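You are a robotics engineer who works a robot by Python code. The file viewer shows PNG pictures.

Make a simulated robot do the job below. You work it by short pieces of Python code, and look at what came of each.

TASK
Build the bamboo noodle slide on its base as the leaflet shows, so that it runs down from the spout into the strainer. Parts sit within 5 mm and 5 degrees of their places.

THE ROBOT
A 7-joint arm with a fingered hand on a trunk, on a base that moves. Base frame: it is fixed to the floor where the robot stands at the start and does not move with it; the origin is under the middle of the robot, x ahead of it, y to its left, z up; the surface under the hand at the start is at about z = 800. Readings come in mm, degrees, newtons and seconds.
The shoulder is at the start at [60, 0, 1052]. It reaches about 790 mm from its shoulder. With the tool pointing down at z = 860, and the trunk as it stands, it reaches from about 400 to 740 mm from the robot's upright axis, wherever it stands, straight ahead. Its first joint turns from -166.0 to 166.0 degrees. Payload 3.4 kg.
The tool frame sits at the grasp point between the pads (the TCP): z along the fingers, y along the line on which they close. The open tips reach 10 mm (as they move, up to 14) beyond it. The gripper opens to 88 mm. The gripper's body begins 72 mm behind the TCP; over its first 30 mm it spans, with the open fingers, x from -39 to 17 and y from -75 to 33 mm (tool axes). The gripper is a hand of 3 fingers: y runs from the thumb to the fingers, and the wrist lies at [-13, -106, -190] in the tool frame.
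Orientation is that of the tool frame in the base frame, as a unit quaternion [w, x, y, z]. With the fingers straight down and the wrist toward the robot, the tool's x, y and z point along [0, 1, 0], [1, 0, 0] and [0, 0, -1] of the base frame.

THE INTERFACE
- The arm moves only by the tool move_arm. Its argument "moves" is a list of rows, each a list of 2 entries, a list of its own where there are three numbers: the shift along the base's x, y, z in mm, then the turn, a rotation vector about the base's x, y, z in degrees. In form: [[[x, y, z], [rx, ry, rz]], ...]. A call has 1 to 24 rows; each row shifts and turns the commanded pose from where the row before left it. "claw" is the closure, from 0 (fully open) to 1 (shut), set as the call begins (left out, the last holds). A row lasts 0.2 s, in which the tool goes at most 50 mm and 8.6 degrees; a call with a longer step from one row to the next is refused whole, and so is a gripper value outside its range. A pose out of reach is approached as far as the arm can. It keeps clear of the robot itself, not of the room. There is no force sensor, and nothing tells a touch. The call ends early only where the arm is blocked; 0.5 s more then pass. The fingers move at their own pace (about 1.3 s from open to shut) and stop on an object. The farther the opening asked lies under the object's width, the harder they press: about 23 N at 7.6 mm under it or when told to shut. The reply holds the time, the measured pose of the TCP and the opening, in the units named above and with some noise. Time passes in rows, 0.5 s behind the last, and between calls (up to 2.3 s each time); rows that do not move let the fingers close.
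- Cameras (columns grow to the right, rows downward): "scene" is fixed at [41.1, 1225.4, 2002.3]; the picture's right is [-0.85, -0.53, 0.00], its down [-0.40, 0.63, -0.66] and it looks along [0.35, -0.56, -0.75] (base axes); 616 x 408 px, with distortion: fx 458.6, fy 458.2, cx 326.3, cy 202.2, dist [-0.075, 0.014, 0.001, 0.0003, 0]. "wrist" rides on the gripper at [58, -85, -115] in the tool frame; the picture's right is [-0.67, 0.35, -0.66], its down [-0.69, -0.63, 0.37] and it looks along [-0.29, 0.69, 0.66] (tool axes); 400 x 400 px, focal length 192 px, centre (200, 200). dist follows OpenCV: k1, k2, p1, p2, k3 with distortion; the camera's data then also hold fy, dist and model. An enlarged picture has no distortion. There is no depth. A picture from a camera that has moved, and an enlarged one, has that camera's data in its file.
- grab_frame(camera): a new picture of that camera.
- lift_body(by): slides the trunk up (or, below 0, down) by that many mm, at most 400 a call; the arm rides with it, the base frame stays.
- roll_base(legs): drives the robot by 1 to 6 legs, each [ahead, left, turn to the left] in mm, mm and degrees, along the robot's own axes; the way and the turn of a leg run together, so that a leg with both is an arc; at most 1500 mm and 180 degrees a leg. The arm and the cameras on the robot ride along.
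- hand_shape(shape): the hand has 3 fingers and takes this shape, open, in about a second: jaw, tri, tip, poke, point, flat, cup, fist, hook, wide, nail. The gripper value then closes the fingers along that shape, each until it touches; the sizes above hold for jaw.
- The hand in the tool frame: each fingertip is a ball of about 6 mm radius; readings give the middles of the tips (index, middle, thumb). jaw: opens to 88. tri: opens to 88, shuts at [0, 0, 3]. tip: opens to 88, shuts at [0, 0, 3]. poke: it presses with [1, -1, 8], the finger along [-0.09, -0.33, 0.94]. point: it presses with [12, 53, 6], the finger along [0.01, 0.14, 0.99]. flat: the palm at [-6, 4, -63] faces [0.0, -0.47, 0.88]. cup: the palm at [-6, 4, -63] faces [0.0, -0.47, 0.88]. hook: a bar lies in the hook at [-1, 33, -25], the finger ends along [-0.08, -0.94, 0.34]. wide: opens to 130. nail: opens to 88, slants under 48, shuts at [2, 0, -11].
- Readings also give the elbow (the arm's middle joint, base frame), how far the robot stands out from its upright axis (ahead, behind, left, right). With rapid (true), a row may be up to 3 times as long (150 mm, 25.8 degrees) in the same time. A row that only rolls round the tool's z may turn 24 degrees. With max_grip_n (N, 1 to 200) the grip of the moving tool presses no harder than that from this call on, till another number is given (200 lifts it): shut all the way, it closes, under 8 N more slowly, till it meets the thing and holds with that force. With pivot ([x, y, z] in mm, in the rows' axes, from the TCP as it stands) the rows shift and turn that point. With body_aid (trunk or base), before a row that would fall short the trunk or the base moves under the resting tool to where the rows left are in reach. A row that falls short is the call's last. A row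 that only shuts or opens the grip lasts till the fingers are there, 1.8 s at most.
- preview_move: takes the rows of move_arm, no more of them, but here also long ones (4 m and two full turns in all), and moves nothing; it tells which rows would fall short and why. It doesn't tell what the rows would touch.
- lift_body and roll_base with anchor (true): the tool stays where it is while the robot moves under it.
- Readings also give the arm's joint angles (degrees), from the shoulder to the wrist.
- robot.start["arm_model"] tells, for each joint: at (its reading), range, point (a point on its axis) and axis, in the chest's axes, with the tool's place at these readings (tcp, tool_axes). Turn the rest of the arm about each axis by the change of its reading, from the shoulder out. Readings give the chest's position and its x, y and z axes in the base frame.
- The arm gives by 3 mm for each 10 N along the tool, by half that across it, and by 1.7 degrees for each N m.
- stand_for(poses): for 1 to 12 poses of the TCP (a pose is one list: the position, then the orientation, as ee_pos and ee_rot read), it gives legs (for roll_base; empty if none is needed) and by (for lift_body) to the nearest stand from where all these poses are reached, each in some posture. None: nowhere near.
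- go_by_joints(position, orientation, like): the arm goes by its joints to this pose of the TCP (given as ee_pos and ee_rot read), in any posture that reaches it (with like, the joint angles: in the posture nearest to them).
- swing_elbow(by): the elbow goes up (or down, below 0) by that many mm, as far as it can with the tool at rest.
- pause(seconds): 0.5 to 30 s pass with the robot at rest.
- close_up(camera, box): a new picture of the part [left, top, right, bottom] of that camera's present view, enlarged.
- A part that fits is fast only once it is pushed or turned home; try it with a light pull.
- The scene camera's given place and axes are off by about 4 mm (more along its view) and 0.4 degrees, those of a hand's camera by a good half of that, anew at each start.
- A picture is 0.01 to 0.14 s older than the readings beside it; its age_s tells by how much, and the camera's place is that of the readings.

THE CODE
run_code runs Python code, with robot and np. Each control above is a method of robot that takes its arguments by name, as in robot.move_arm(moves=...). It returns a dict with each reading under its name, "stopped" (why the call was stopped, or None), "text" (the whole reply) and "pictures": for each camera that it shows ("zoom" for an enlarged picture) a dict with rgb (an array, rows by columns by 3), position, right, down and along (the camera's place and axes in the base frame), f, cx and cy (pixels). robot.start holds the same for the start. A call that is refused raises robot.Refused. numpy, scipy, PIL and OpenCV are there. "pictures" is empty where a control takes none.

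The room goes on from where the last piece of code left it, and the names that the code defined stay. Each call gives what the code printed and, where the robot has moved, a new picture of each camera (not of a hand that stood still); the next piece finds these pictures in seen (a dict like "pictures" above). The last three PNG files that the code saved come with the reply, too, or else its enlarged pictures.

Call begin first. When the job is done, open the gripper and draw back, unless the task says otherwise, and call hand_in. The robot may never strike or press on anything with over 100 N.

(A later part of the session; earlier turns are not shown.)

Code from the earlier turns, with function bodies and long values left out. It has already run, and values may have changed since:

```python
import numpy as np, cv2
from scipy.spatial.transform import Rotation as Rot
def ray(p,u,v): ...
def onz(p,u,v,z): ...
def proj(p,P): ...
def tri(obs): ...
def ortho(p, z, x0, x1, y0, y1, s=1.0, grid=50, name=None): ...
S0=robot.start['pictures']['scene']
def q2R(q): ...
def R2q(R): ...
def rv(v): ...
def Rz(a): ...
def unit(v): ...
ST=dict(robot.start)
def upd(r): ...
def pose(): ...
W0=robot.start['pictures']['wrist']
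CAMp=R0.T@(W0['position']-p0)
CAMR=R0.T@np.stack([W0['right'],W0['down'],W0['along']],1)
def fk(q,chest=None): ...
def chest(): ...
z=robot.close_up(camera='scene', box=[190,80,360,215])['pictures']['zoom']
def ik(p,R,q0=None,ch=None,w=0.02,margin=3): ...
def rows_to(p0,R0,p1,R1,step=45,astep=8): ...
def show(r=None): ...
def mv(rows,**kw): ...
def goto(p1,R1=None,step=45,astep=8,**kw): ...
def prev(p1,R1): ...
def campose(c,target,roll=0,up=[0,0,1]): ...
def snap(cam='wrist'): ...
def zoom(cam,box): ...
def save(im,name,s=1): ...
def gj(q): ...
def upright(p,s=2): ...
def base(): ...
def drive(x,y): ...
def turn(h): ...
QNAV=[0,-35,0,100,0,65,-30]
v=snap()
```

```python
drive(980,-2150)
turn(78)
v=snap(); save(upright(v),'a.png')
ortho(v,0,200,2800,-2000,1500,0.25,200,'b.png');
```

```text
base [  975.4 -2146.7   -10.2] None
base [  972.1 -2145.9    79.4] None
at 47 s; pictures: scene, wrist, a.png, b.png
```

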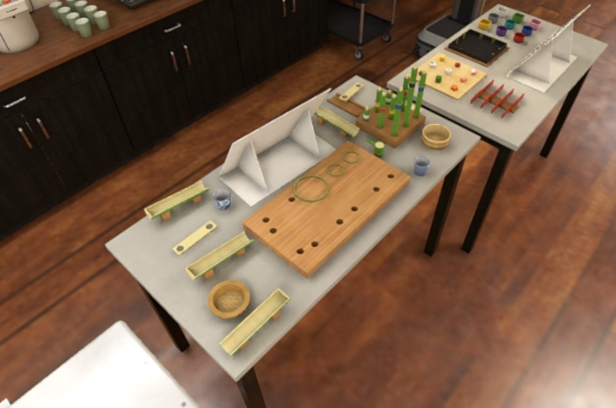

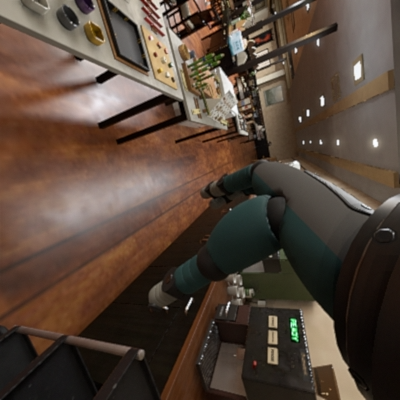

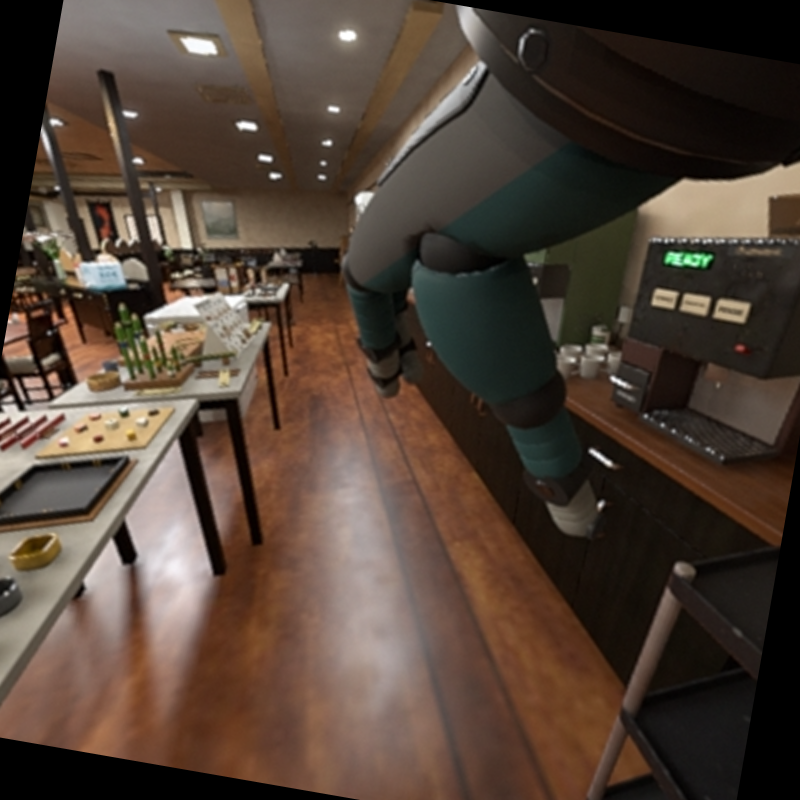

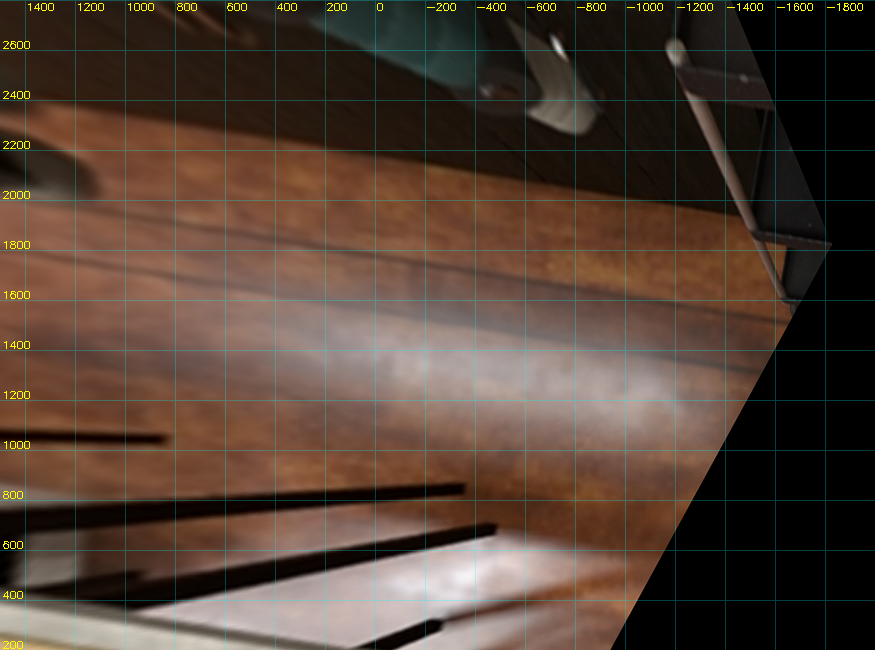

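```python
drive(1170,-1250)
drive(1600,80)
turn(166)
v=snap(); save(upright(v),'a.png')
```

```text
base [ 1177.3 -1255.4    79. ] None
base [1592.9   88.5   79.5] None
base [1596.6   88.5  166.1] None
at 63 s; pictures: scene, wrist, a.png
```

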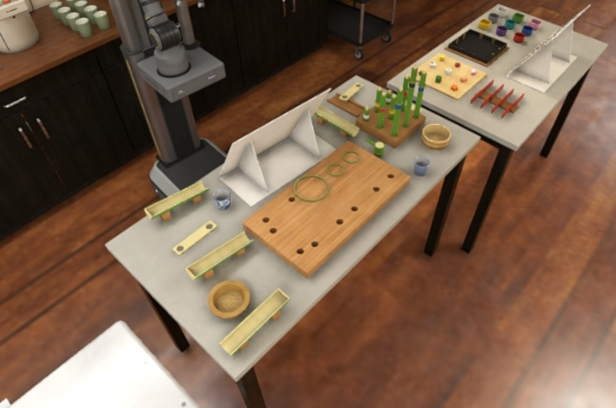

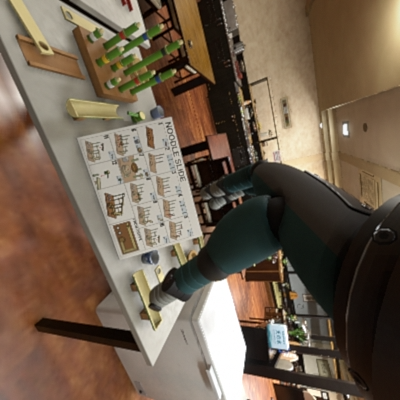

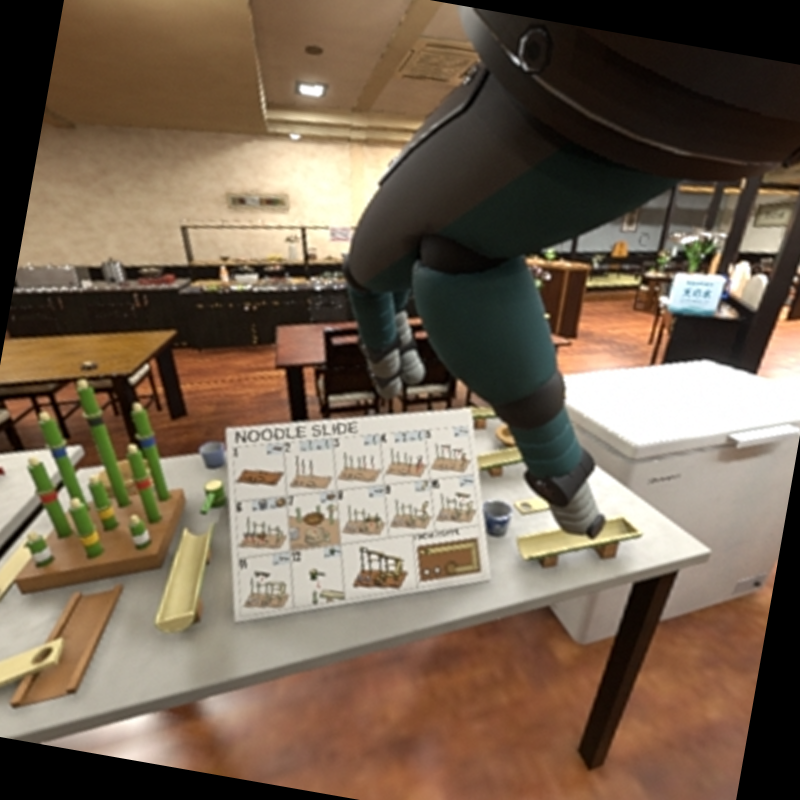

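```python
BL=onz(v,77,138,802);BR=onz(v,120,259.5,802)
TL,e1=tri([(z,478,29),(W0,167,47),(v,171,117)]);TR,e2=tri([(z,182,195),(v,192,237)])
print(BL,BR,TL,e1,TR,e2)
def rect(p,O,U,Vv,u0,u1,v0,v1,s):
    us=np.arange(u0,u1,1/s);vs=np.arange(v0,v1,1/s)
    UU,VV=np.meshgrid(us,vs)
    P=O+UU[...,None]*U+VV[...,None]*Vv
    uv=proj(p,P).astype(np.float32)
    return cv2.remap(np.ascontiguousarray(p['rgb']),uv[...,0],uv[...,1],cv2.INTER_CUBIC)
LU=unit((TR-TL)+(BR-BL)); LV=(BL-TL)+(BR-TR); LV=unit(LV-LU*(LV@LU)); LN=np.cross(LV,LU); LO=TL
print(LU,LV,LN,np.linalg.norm(TR-TL),np.linalg.norm(BL-TL))
LC=(TL+TR+BL+BR)/4
# camera 260 mm from the panel
for roll in (-80,):
    c=LC+LN*290
    a=LC+np.array([0,0,130])
    p,R=campose(c,a,roll=0)
    print((R@CAMR).T.round(2))
print(np.stack([v['right'],v['down'],v['along']]).round(2))
```

```text
[878.44247248  36.99664598 802.        ] [980.07763713 449.60532743 802.        ] [ 746.31283929   73.56458164 1071.28328098] [5.1, 5.1, 0.2] [ 875.09922834  457.5500932  1048.27697132] [1.5, 1.5]
[ 0.27776037  0.96025    -0.02773283] [ 0.39916008 -0.14162291 -0.90587758] [ 0.87379655 -0.24054705  0.4226307 ] 405.66007614474313 302.17369061298865
[[ 0.27  0.96 -0.  ]
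 [-0.03  0.01 -1.  ]
 [-0.96  0.27  0.03]]
[[-0.28  0.32  0.91]
 [ 0.48  0.86 -0.16]
 [-0.83  0.39 -0.39]]
at 63 s; pictures: none, as the robot has not moved
```

```python
def aim(c,target,px=(120,170),Rref=None):
    Rref=pose()[1] if Rref is None else Rref
    dt=CAMR@unit([(px[0]-200)/191.8,(px[1]-200)/191.8,1])
    a=Rref@dt; b=unit(np.asarray(target,float)-c)
    ax=np.cross(a,b); ang=np.arctan2(np.linalg.norm(ax),a@b)
    R=Rot.from_rotvec(unit(ax)*ang).as_matrix()@Rref if ang>1e-6 else Rref
    return np.asarray(c,float)-R@CAMp,R
TIPS=np.array([[5,49,2],[-9,50,3],[0,-50,1]])
drive(1520,100)
upd(robot.lift_body(by=-150))
p,R=aim(LC+LN*300,LC,(110,170))
print(p,[(p+R@t-LC)@LN for t in TIPS],ik(p,R))
prev(p,R)
```

```text
base [1512.3   97.7  165.6] None
[1013.62646882  279.40515358 1037.56419246] [np.float64(134.63605429659407), np.float64(134.92670589217948), np.float64(192.06705429232932)] (array([  7.25647124, -14.03384883,   1.84245145, 114.46243949,
        -3.94059496,   9.12825837, -27.49677161]), np.float64(0.0061215849743855135), np.float64(0.0051728963150455215))
every row is in reach
fingertips at the last pose, as now bent (base frame): [[969.0, 271.0, 1054.0], [970.0, 283.0, 1061.0], [1059.0, 286.0, 1014.0]]
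at 67 s; pictures: scene, wrist
```

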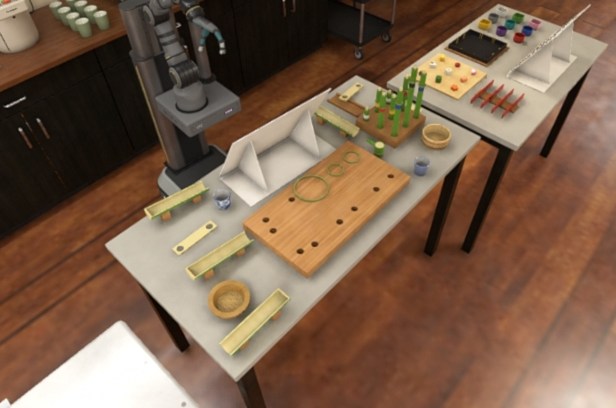

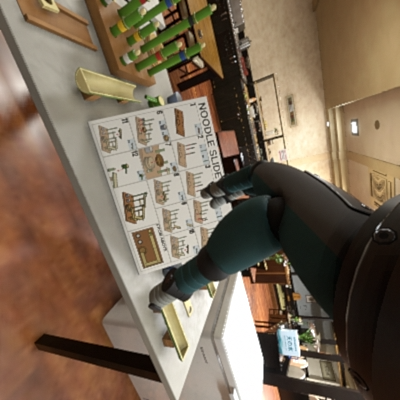

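```python
goto(p,R); show()
L1=snap(); save(L1,'a.png',2)
```

```text
t 68.9 p [1015.9  280.6 1036.8] z [-0.433  0.505 -0.747] y [-0.892 -0.12   0.436] grip 87.7 q [6.2, -14.2, 0.7, 114.9, -5.1, 8.8, -26.7] stopped None
at 69 s; pictures: scene, wrist, a.png
```

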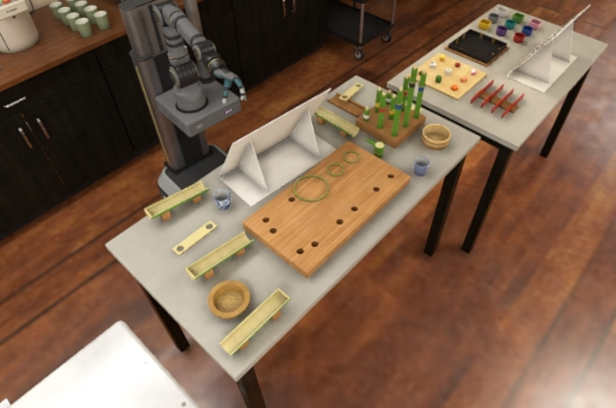

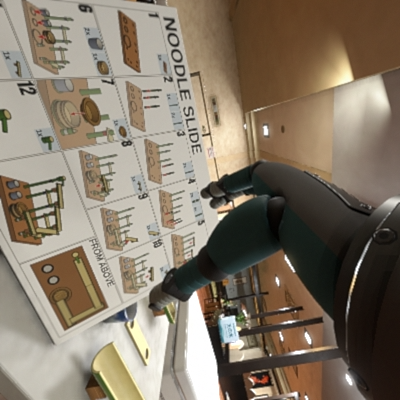

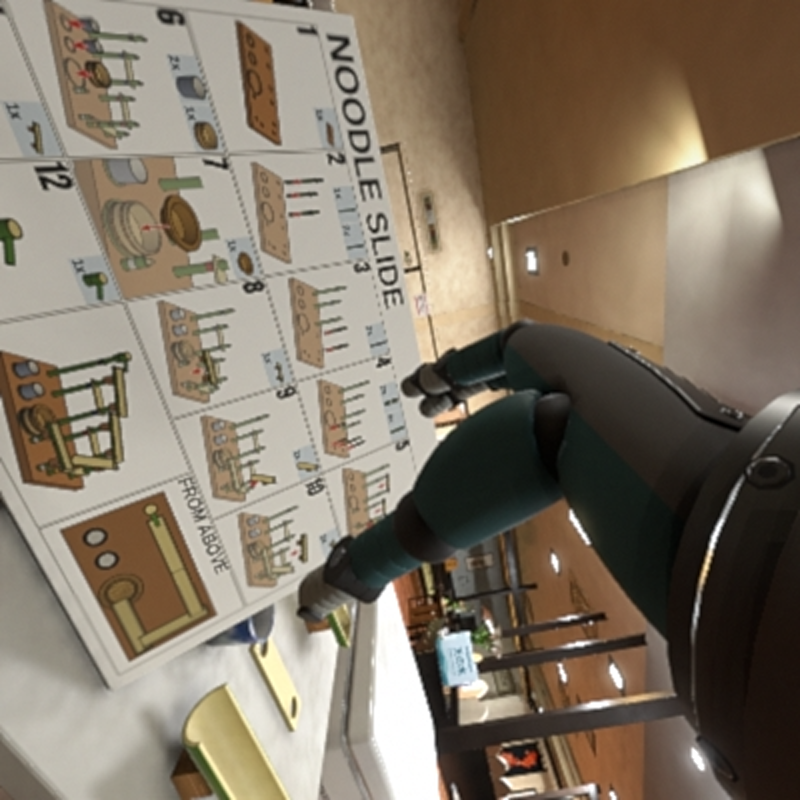

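```python
TL2,e=tri([(z,478,29),(W0,167,47),(v,171,117),(L1,176.5,7)]);print(TL2,e)
BR2,e=tri([(z,142,296),(v,120,259.5),(L1,56,344.5)]);print(BR2,e)
def onplane(p,u,v_,O,N):
    o,d=ray(p,u,v_); return o+d*((O-o)@N)/(d@N)
LU=unit([0.255,0.967,0]); hz=np.array([0.967,-0.255,0]); 
d=BR2-TL2; LV=unit(d-LU*(d@LU)); LN=np.cross(LV,LU); LO=TL2; print(d@LU,d@LV,LV,LN)
def cell(u0,u1,v0,v1,s=6):
    cur=snap()
    P=np.array([LO+LU*a+LV*b for a in(u0,u1) for b in (v0,v1)])
    uv=proj(cur,P); lo=uv.min(0);hi=uv.max(0); c=(lo+hi)/2; h=max(hi-lo)/2
    c=np.clip(c,h,400-h)
    zz=zoom('wrist',[c[0]-h,c[1]-h,c[0]+h,c[1]+h])
    return rect(zz,LO,LU,LV,u0,u1,v0,v1,s)
save(rect(L1,LO,LU,LV,-10,420,-10,320,2),'a.png')
```

```text
[ 746.27692805   73.66362546 1070.56820263] [5.7, 4.5, 0.8, 1.8]
[993.68557073 437.70126377 818.12168615] [3.2, 2.1, 3.5]
415.0899406781952 291.8287569963518 [ 0.48510209 -0.12792248 -0.86505017] [ 0.83645584 -0.22057522  0.50168536]
at 69 s; pictures: a.png
```

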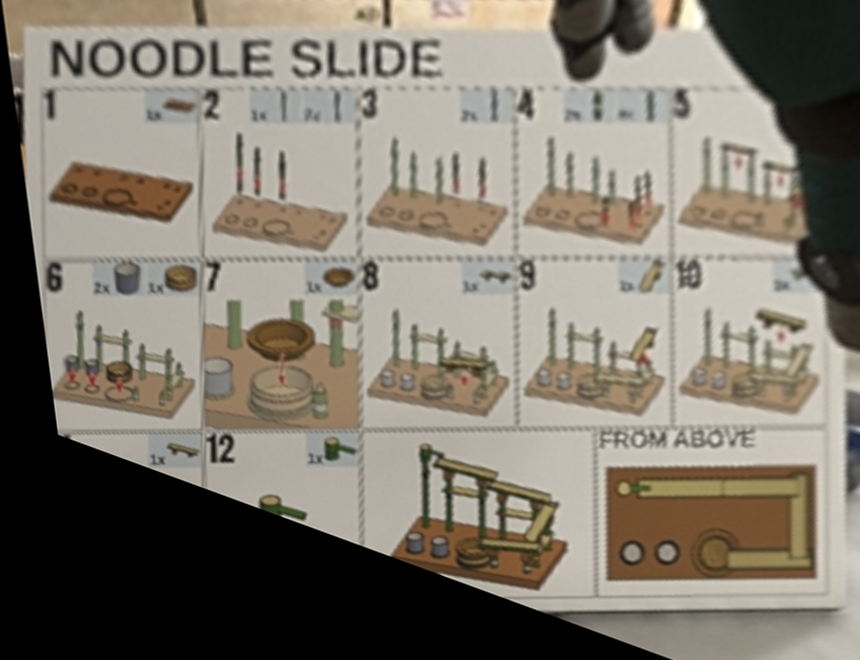

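```python
CU=[11,90,169,248,326,404];CV=[34,119,204,288]
def cellij(i,j,s=8): return cell(CU[j]-2,CU[j]+81,CV[i]-2,CV[i]+87,s)
save(np.hstack([cellij(0,0),cellij(0,1)]),'a.png')
save(np.hstack([cellij(0,2),cellij(0,3)]),'b.png')
save(np.hstack([cellij(1,0),cellij(1,1)]),'c.png')
```

```text
at 69 s; pictures: a.png, b.png, c.png
```

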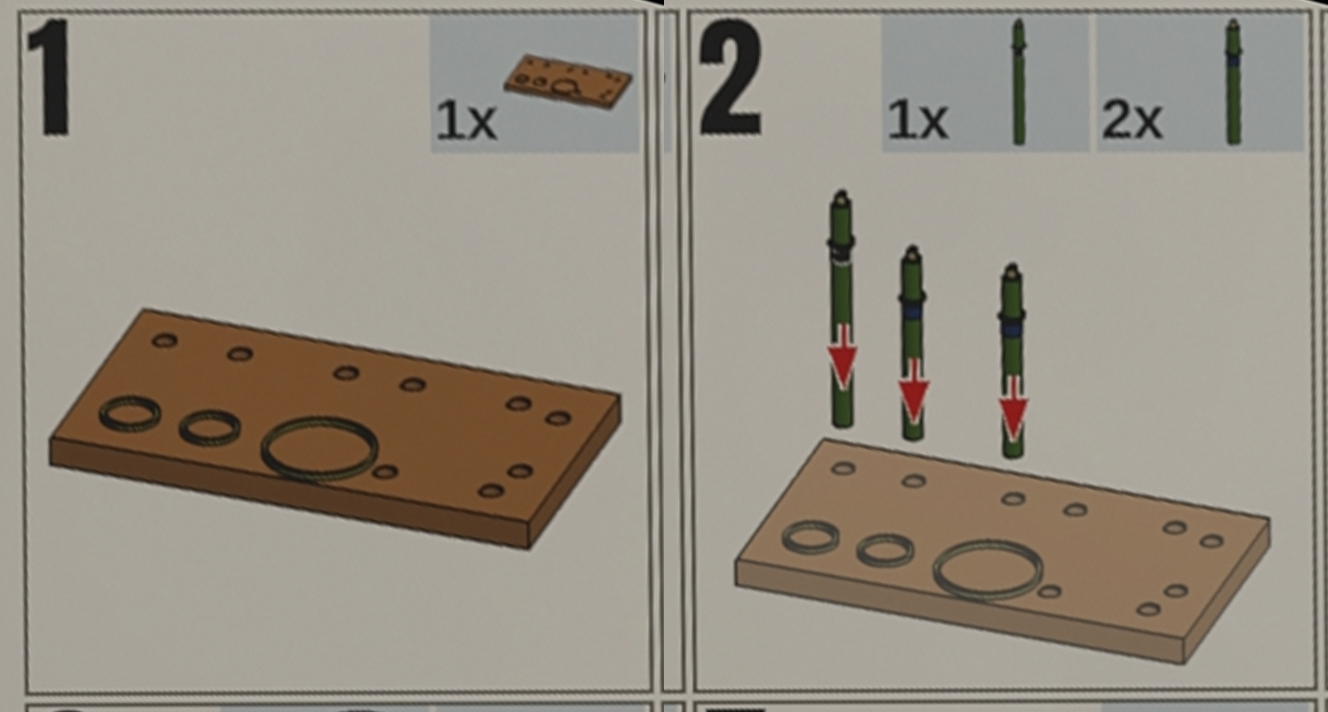

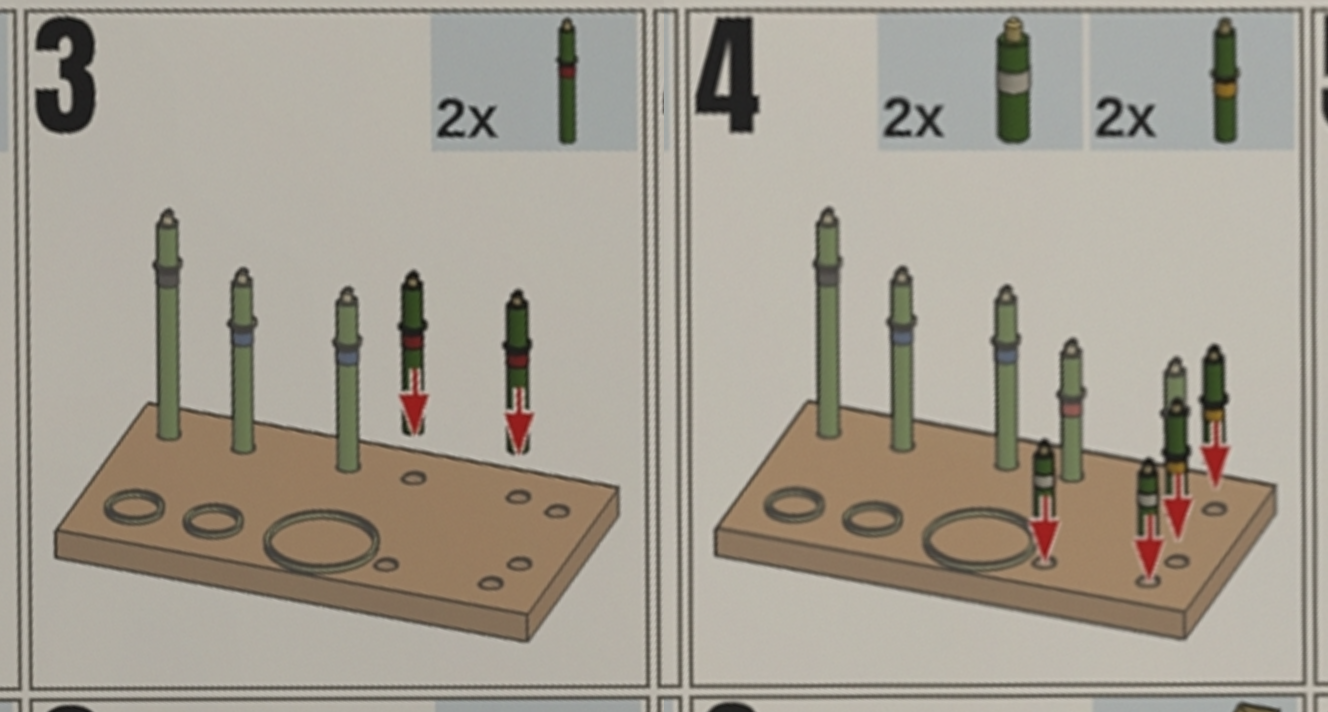

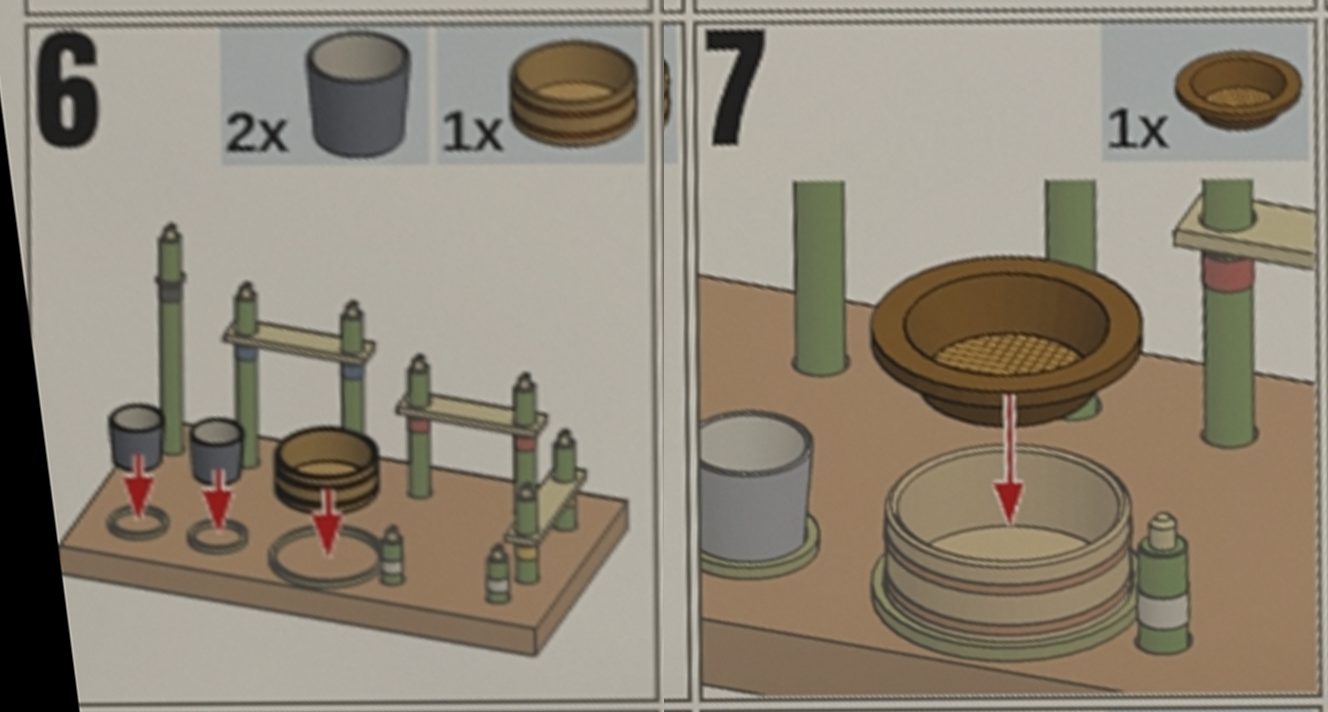

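```python
def look_cell(uc,vc,dist=230,px=(115,150)):
    t=LO+LU*uc+LV*vc
    p,R=aim(t+LN*dist,t,px)
    cl=[round((p+R@k-LO)@LN) for k in TIPS]; zz=[round((p+R@k)[2]) for k in TIPS]
    print('clear',cl,zz,ik(p,R)[1:])
    assert min(cl)>50 and min(zz)>900
    goto(p,R); show()
look_cell(320,125,240)
save(np.hstack([cellij(0,3,9),cellij(0,4,9)]),'a.png')
save(np.hstack([cellij(1,2,9),cellij(1,3,9)]),'b.png')
save(cellij(1,4,10),'c.png')
```

```text
clear [75, 76, 139] [1057, 1064, 1031] (np.float64(0.009200690225548607), np.float64(0.008534210640968558))
t 70.3 p [ 977.8  418.2 1045.6] z [-0.29   0.523 -0.801] y [-0.951 -0.064  0.303] grip 87.7 q [-3.4, 11.3, -27.9, 82.4, 31.2, 27.8, -64.9] stopped None
at 70 s; pictures: scene, wrist, a.png, b.png, c.png
```

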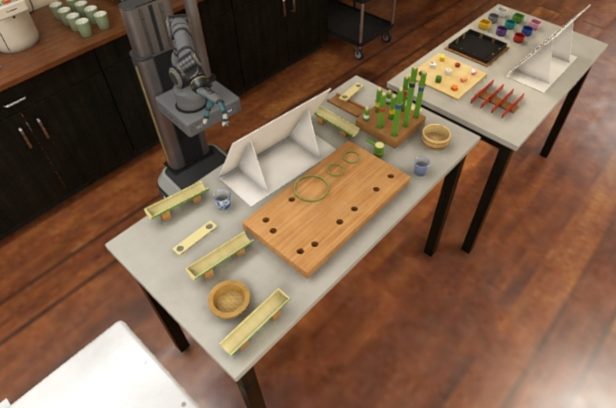

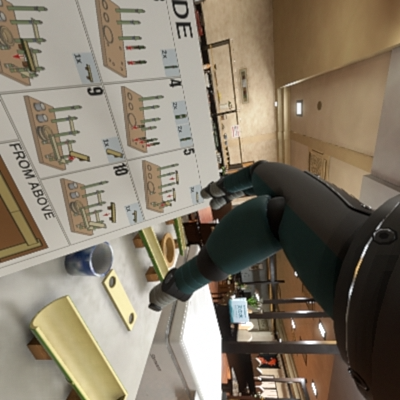

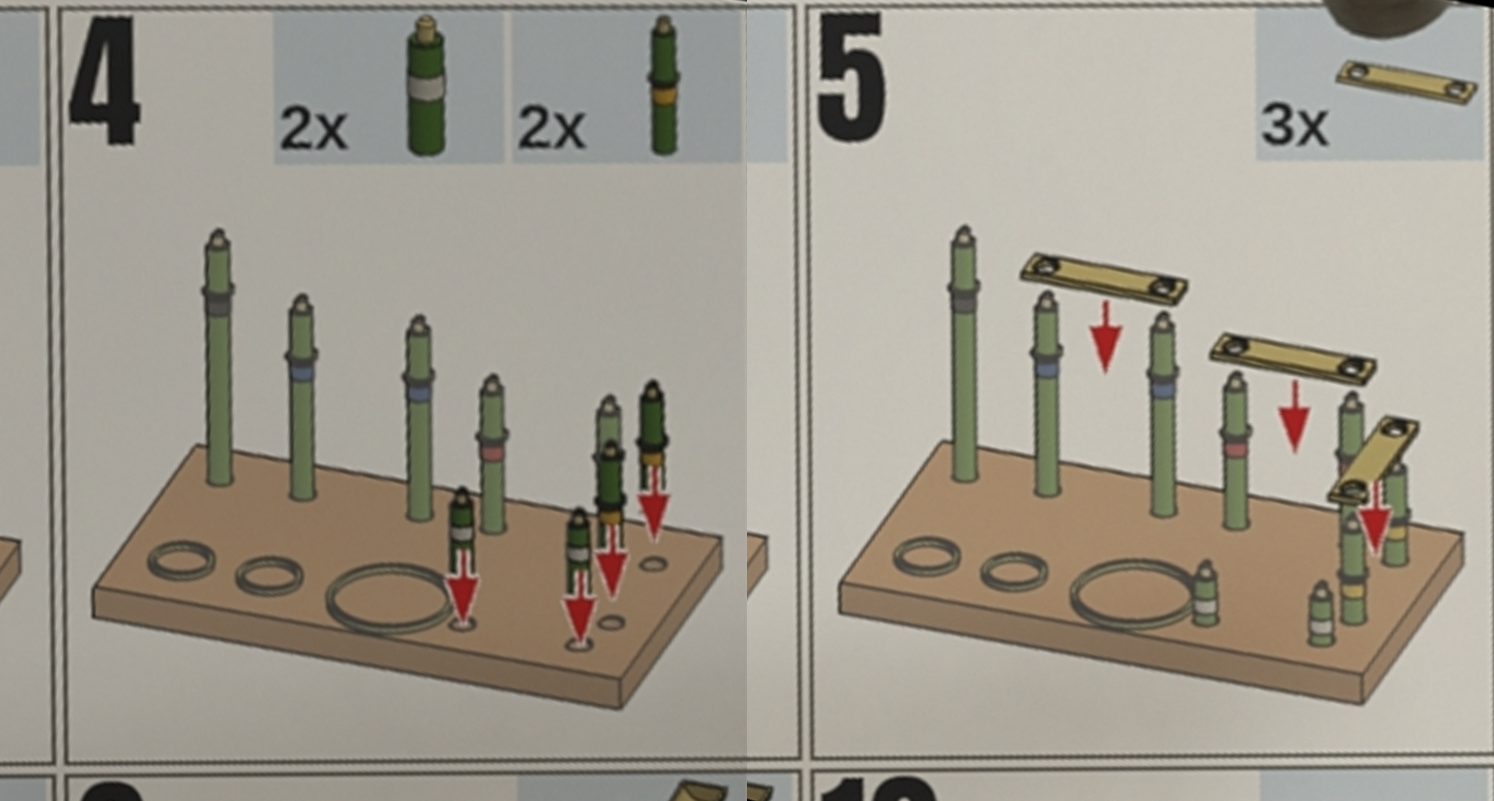

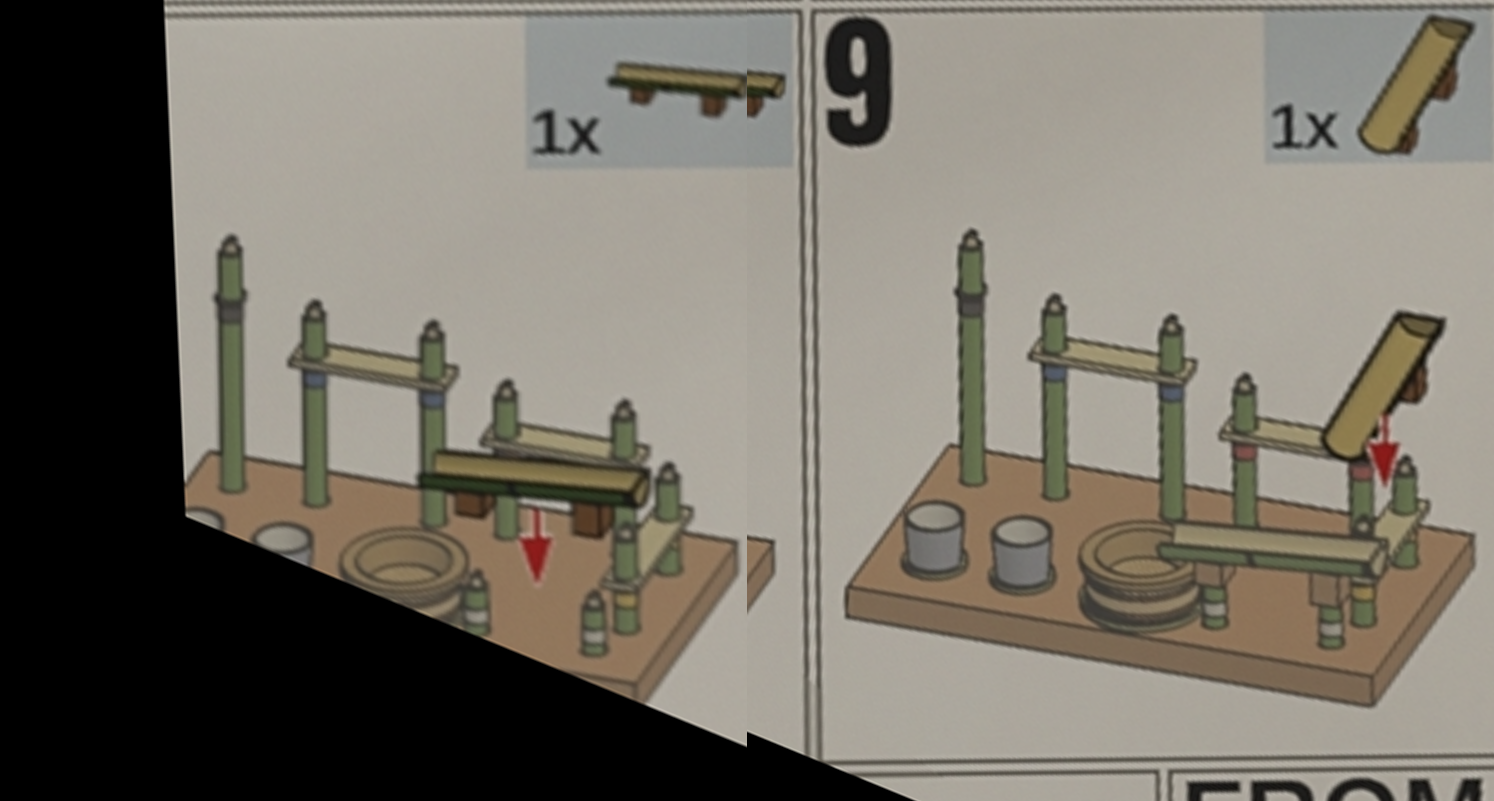

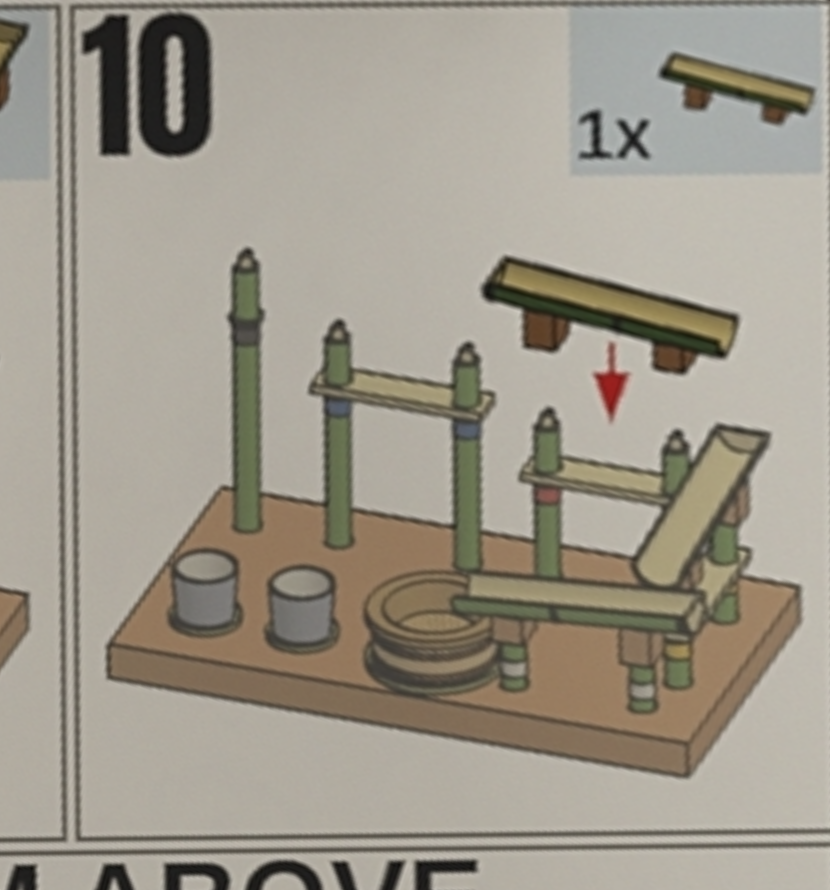

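```python
look_cell(285,240,240)
save(cell(167,290,202,292,10),'a.png')
save(cell(285,408,202,292,10),'b.png')
look_cell(110,235,240)
save(np.hstack([cellij(2,0,9),cellij(2,1,9)]),'c.png')
```

```text
clear [75, 76, 139] [958, 965, 931] (np.float64(0.02961635593997282), np.float64(0.026321380577927416))
t 71.4 p [1031.   367.8  948.7] z [-0.295  0.525 -0.798] y [-0.949 -0.065  0.308] grip 87.7 q [-7.7, -3.2, -25.4, 115.7, 50.7, 6.8, -90.3] stopped None
clear [75, 76, 139] [962, 969, 935] (np.float64(0.017003369501266893), np.float64(0.01679268018291548))
t 73.0 p [977.2 201.9 952.2] z [-0.291  0.53  -0.796] y [-0.949 -0.057  0.309] grip 87.7 q [72.2, -17.2, 76.8, 115.1, -31.7, 10.7, 17.7] stopped None
at 73 s; pictures: scene, wrist, a.png, b.png, c.png
```

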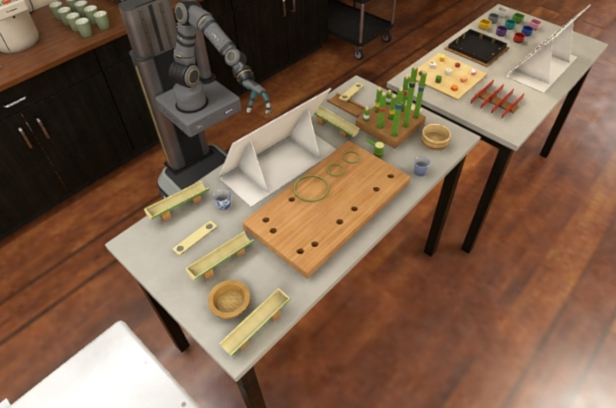

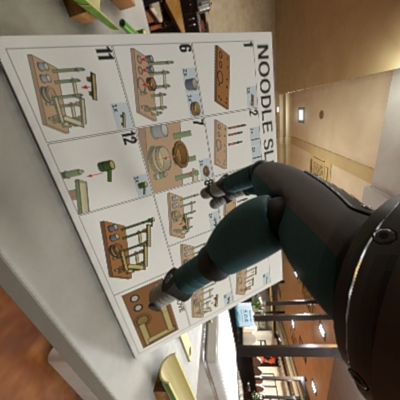

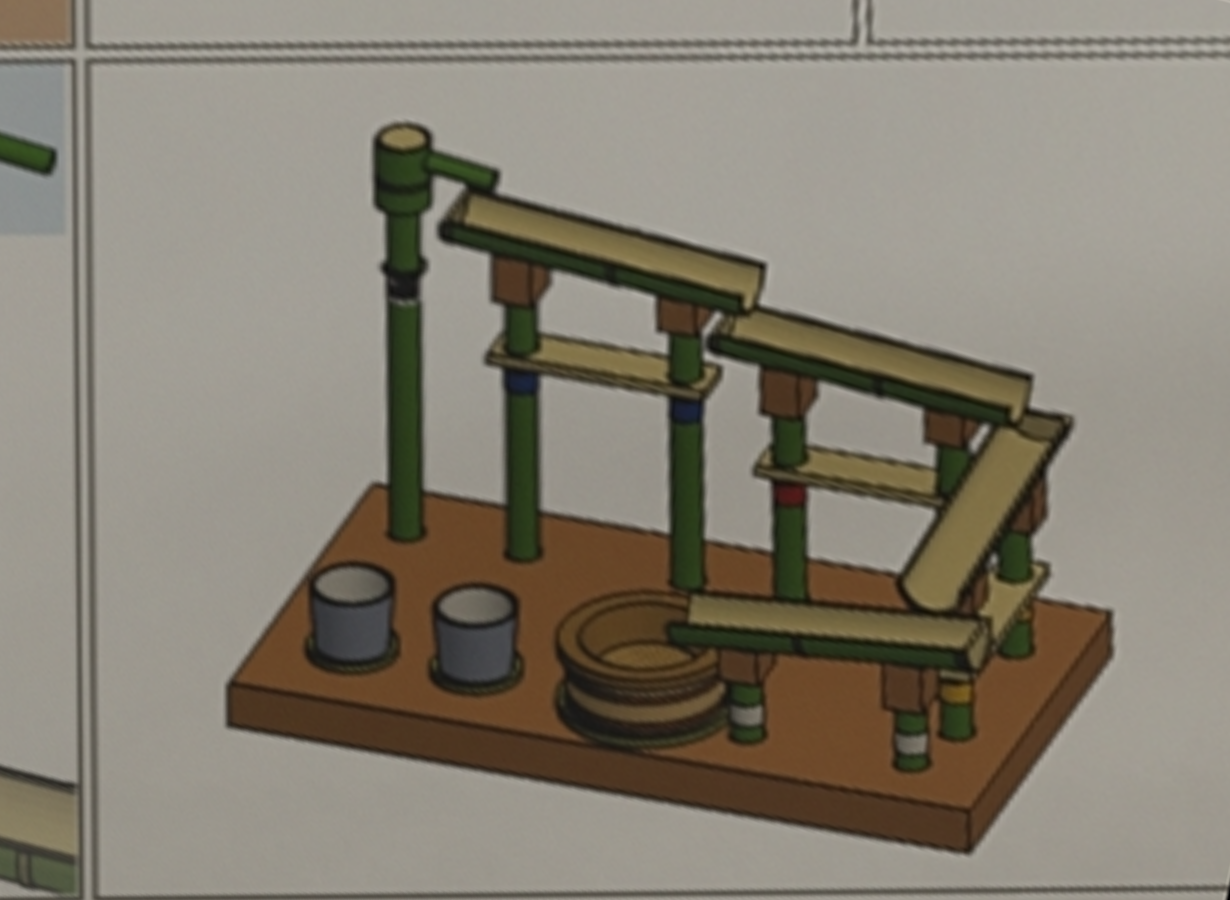

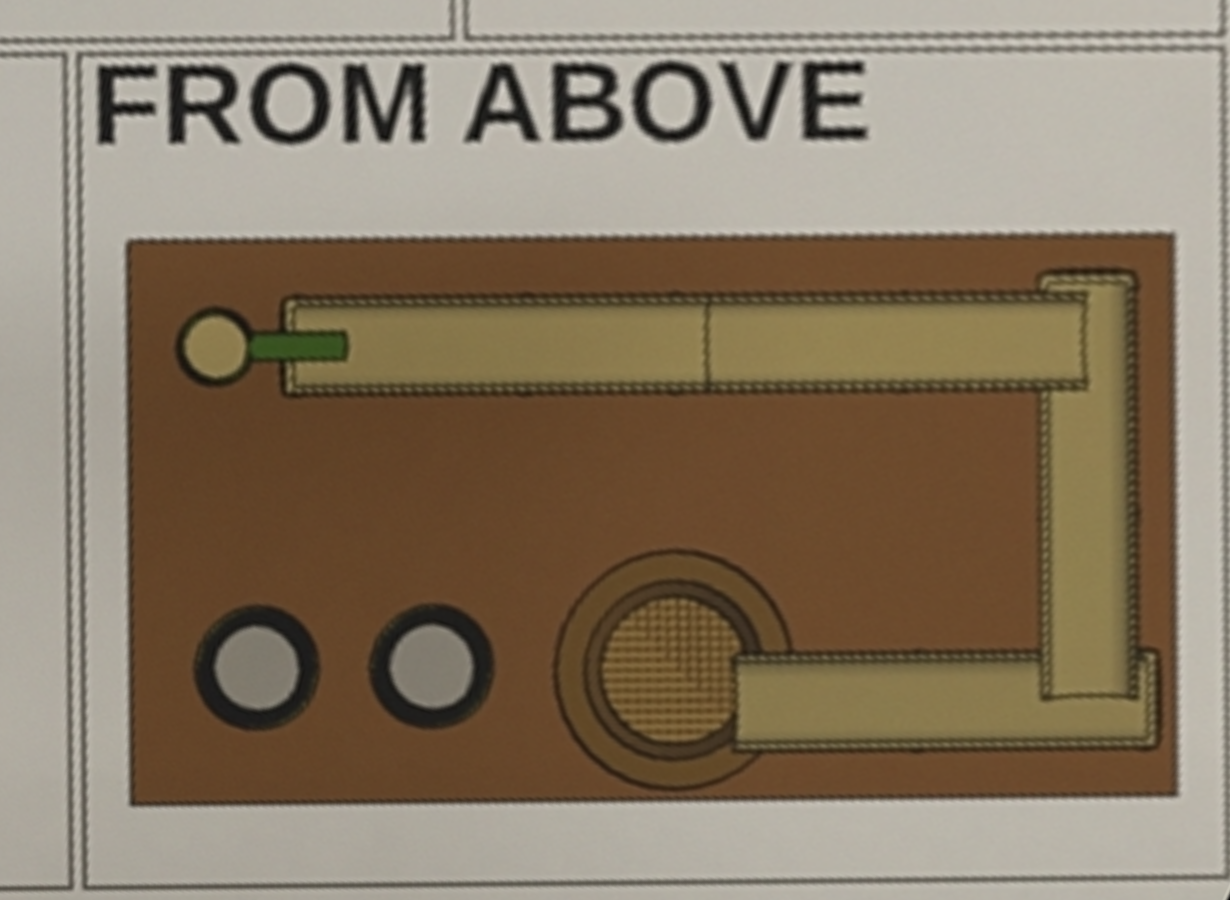

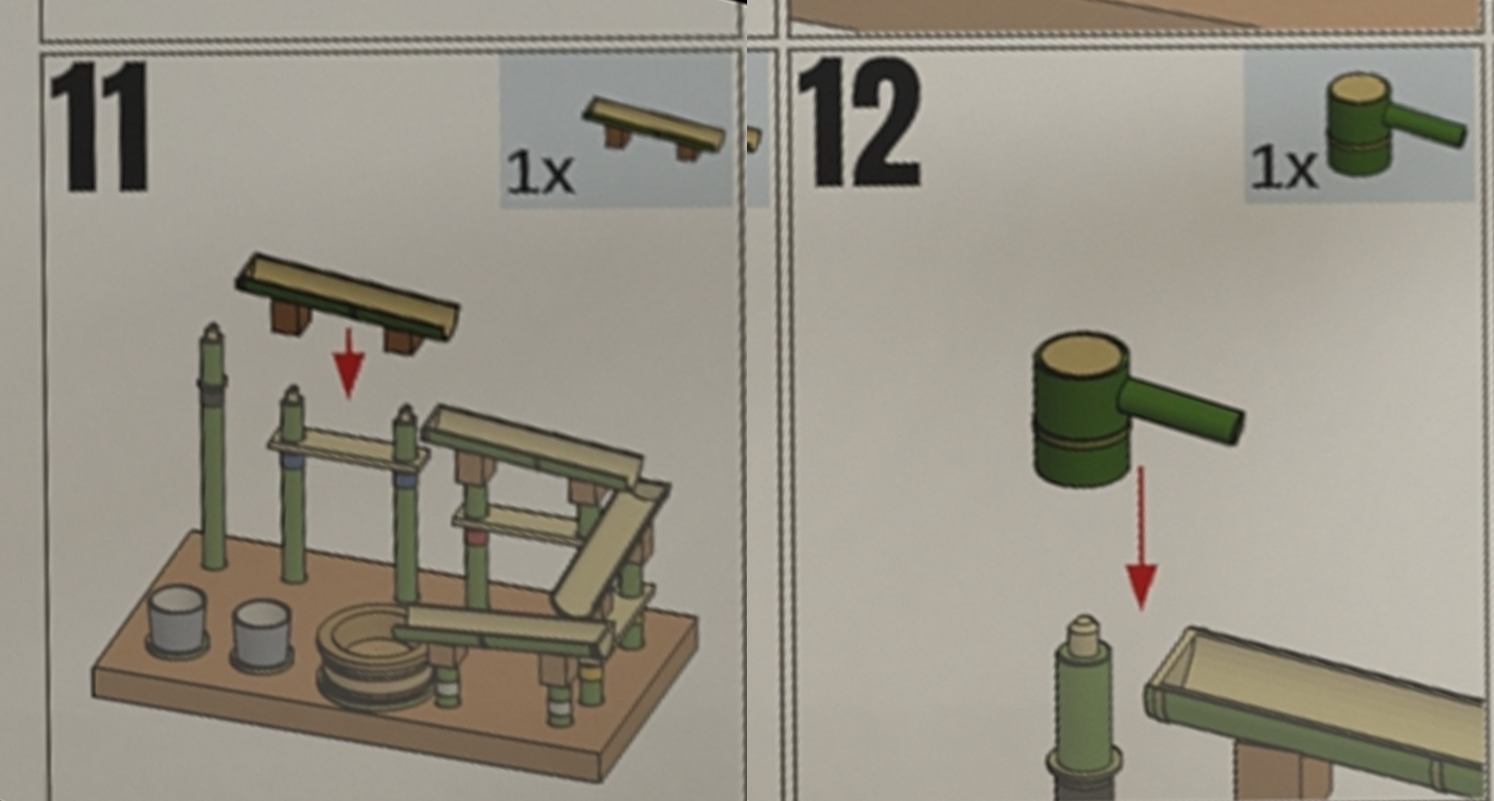

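```python
p,R=pose()
r=robot.preview_move(moves=rows_to(p,R,p+[120,-20,150],R)); print(r)
goto(p+[120,-20,150]); 
upd(robot.lift_body(by=200)); show()
gj([0,-20,0,90,0,75,0])
print(ST['stands out'],ST['trunk travel left (down, up)'])
drive(1400,-330)
```

```text
{'stopped': None, 'text': 'every row is in reach\nfingertips at the last pose, as now bent (base frame): [[1052.0, 177.0, 1112.0], [1052.0, 189.0, 1119.0], [1147.0, 186.0, 1085.0]]', 'every row is in reach': '', 'fingertips at the last pose, as now bent (base frame)': [[1052.0, 177.0, 1112.0], [1052.0, 189.0, 1119.0], [1147.0, 186.0, 1085.0]], 'pictures': {}}
t 77.5 p [1100.5  182.1 1299.7] z [-0.292  0.527 -0.798] y [-0.949 -0.059  0.308] grip 87.7 q [19.3, -33.8, 21.3, 110.8, -5.4, 39.7, -16.3] stopped None
t 78.7 p [1143.2  180.2 1301.6] z [ 0.029 -0.005 -1.   ] y [-0.969  0.246 -0.03 ] grip 87.7 q [0.2, -20.1, 0.2, 90.3, 0.0, 74.6, 0.0] stopped None
[447.0, 270.0, 273.0, 269.0] [-574.0, 16.0]
base [1407.1 -330.   165.9] None
at 81 s; pictures: scene, wrist
```

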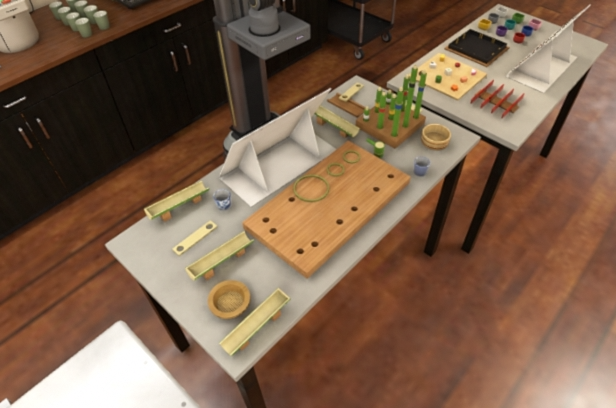

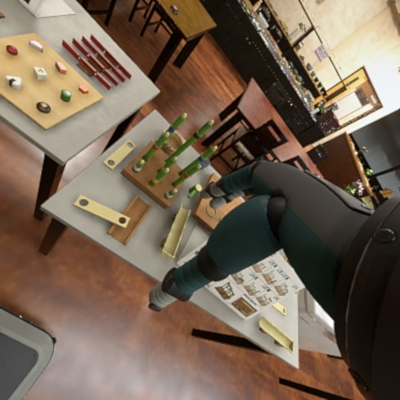

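```python
upd(robot.lift_body(by=-150)); 
p,R=pose()
goto([960,-200,1060],Rz(5)@R); show()
A1=snap(); 
def zat(P,half=50,cam='wrist',cur=None):
    cur=cur or (snap(cam) if cam=='wrist' else S0)
    uv=proj(cur,P); W,H=(400,400) if cam=='wrist' else (616,408)
    hx=half*W/H; hy=half
    c=[np.clip(uv[0],hx,W-hx),np.clip(uv[1],hy,H-hy)]
    return zoom(cam,[c[0]-hx,c[1]-hy,c[0]+hx,c[1]+hy])
Z1=zat([850,-260,810],70);Z2=zat([800,-70,830],70);Z3=zat([620,-200,950],90)
save(np.hstack([Z1['rgb'],Z2['rgb']]),'a.png',2);save(Z3,'b.png',2)
```

```text
t 85.1 p [ 960.  -197.5 1059.9] z [ 0.028 -0.002 -1.   ] y [-0.987  0.158 -0.028] grip 87.7 q [-0.3, -7.8, -6.8, 97.2, 7.1, 56.1, -14.0] stopped None
at 85 s; pictures: scene, wrist, a.png, b.png
```

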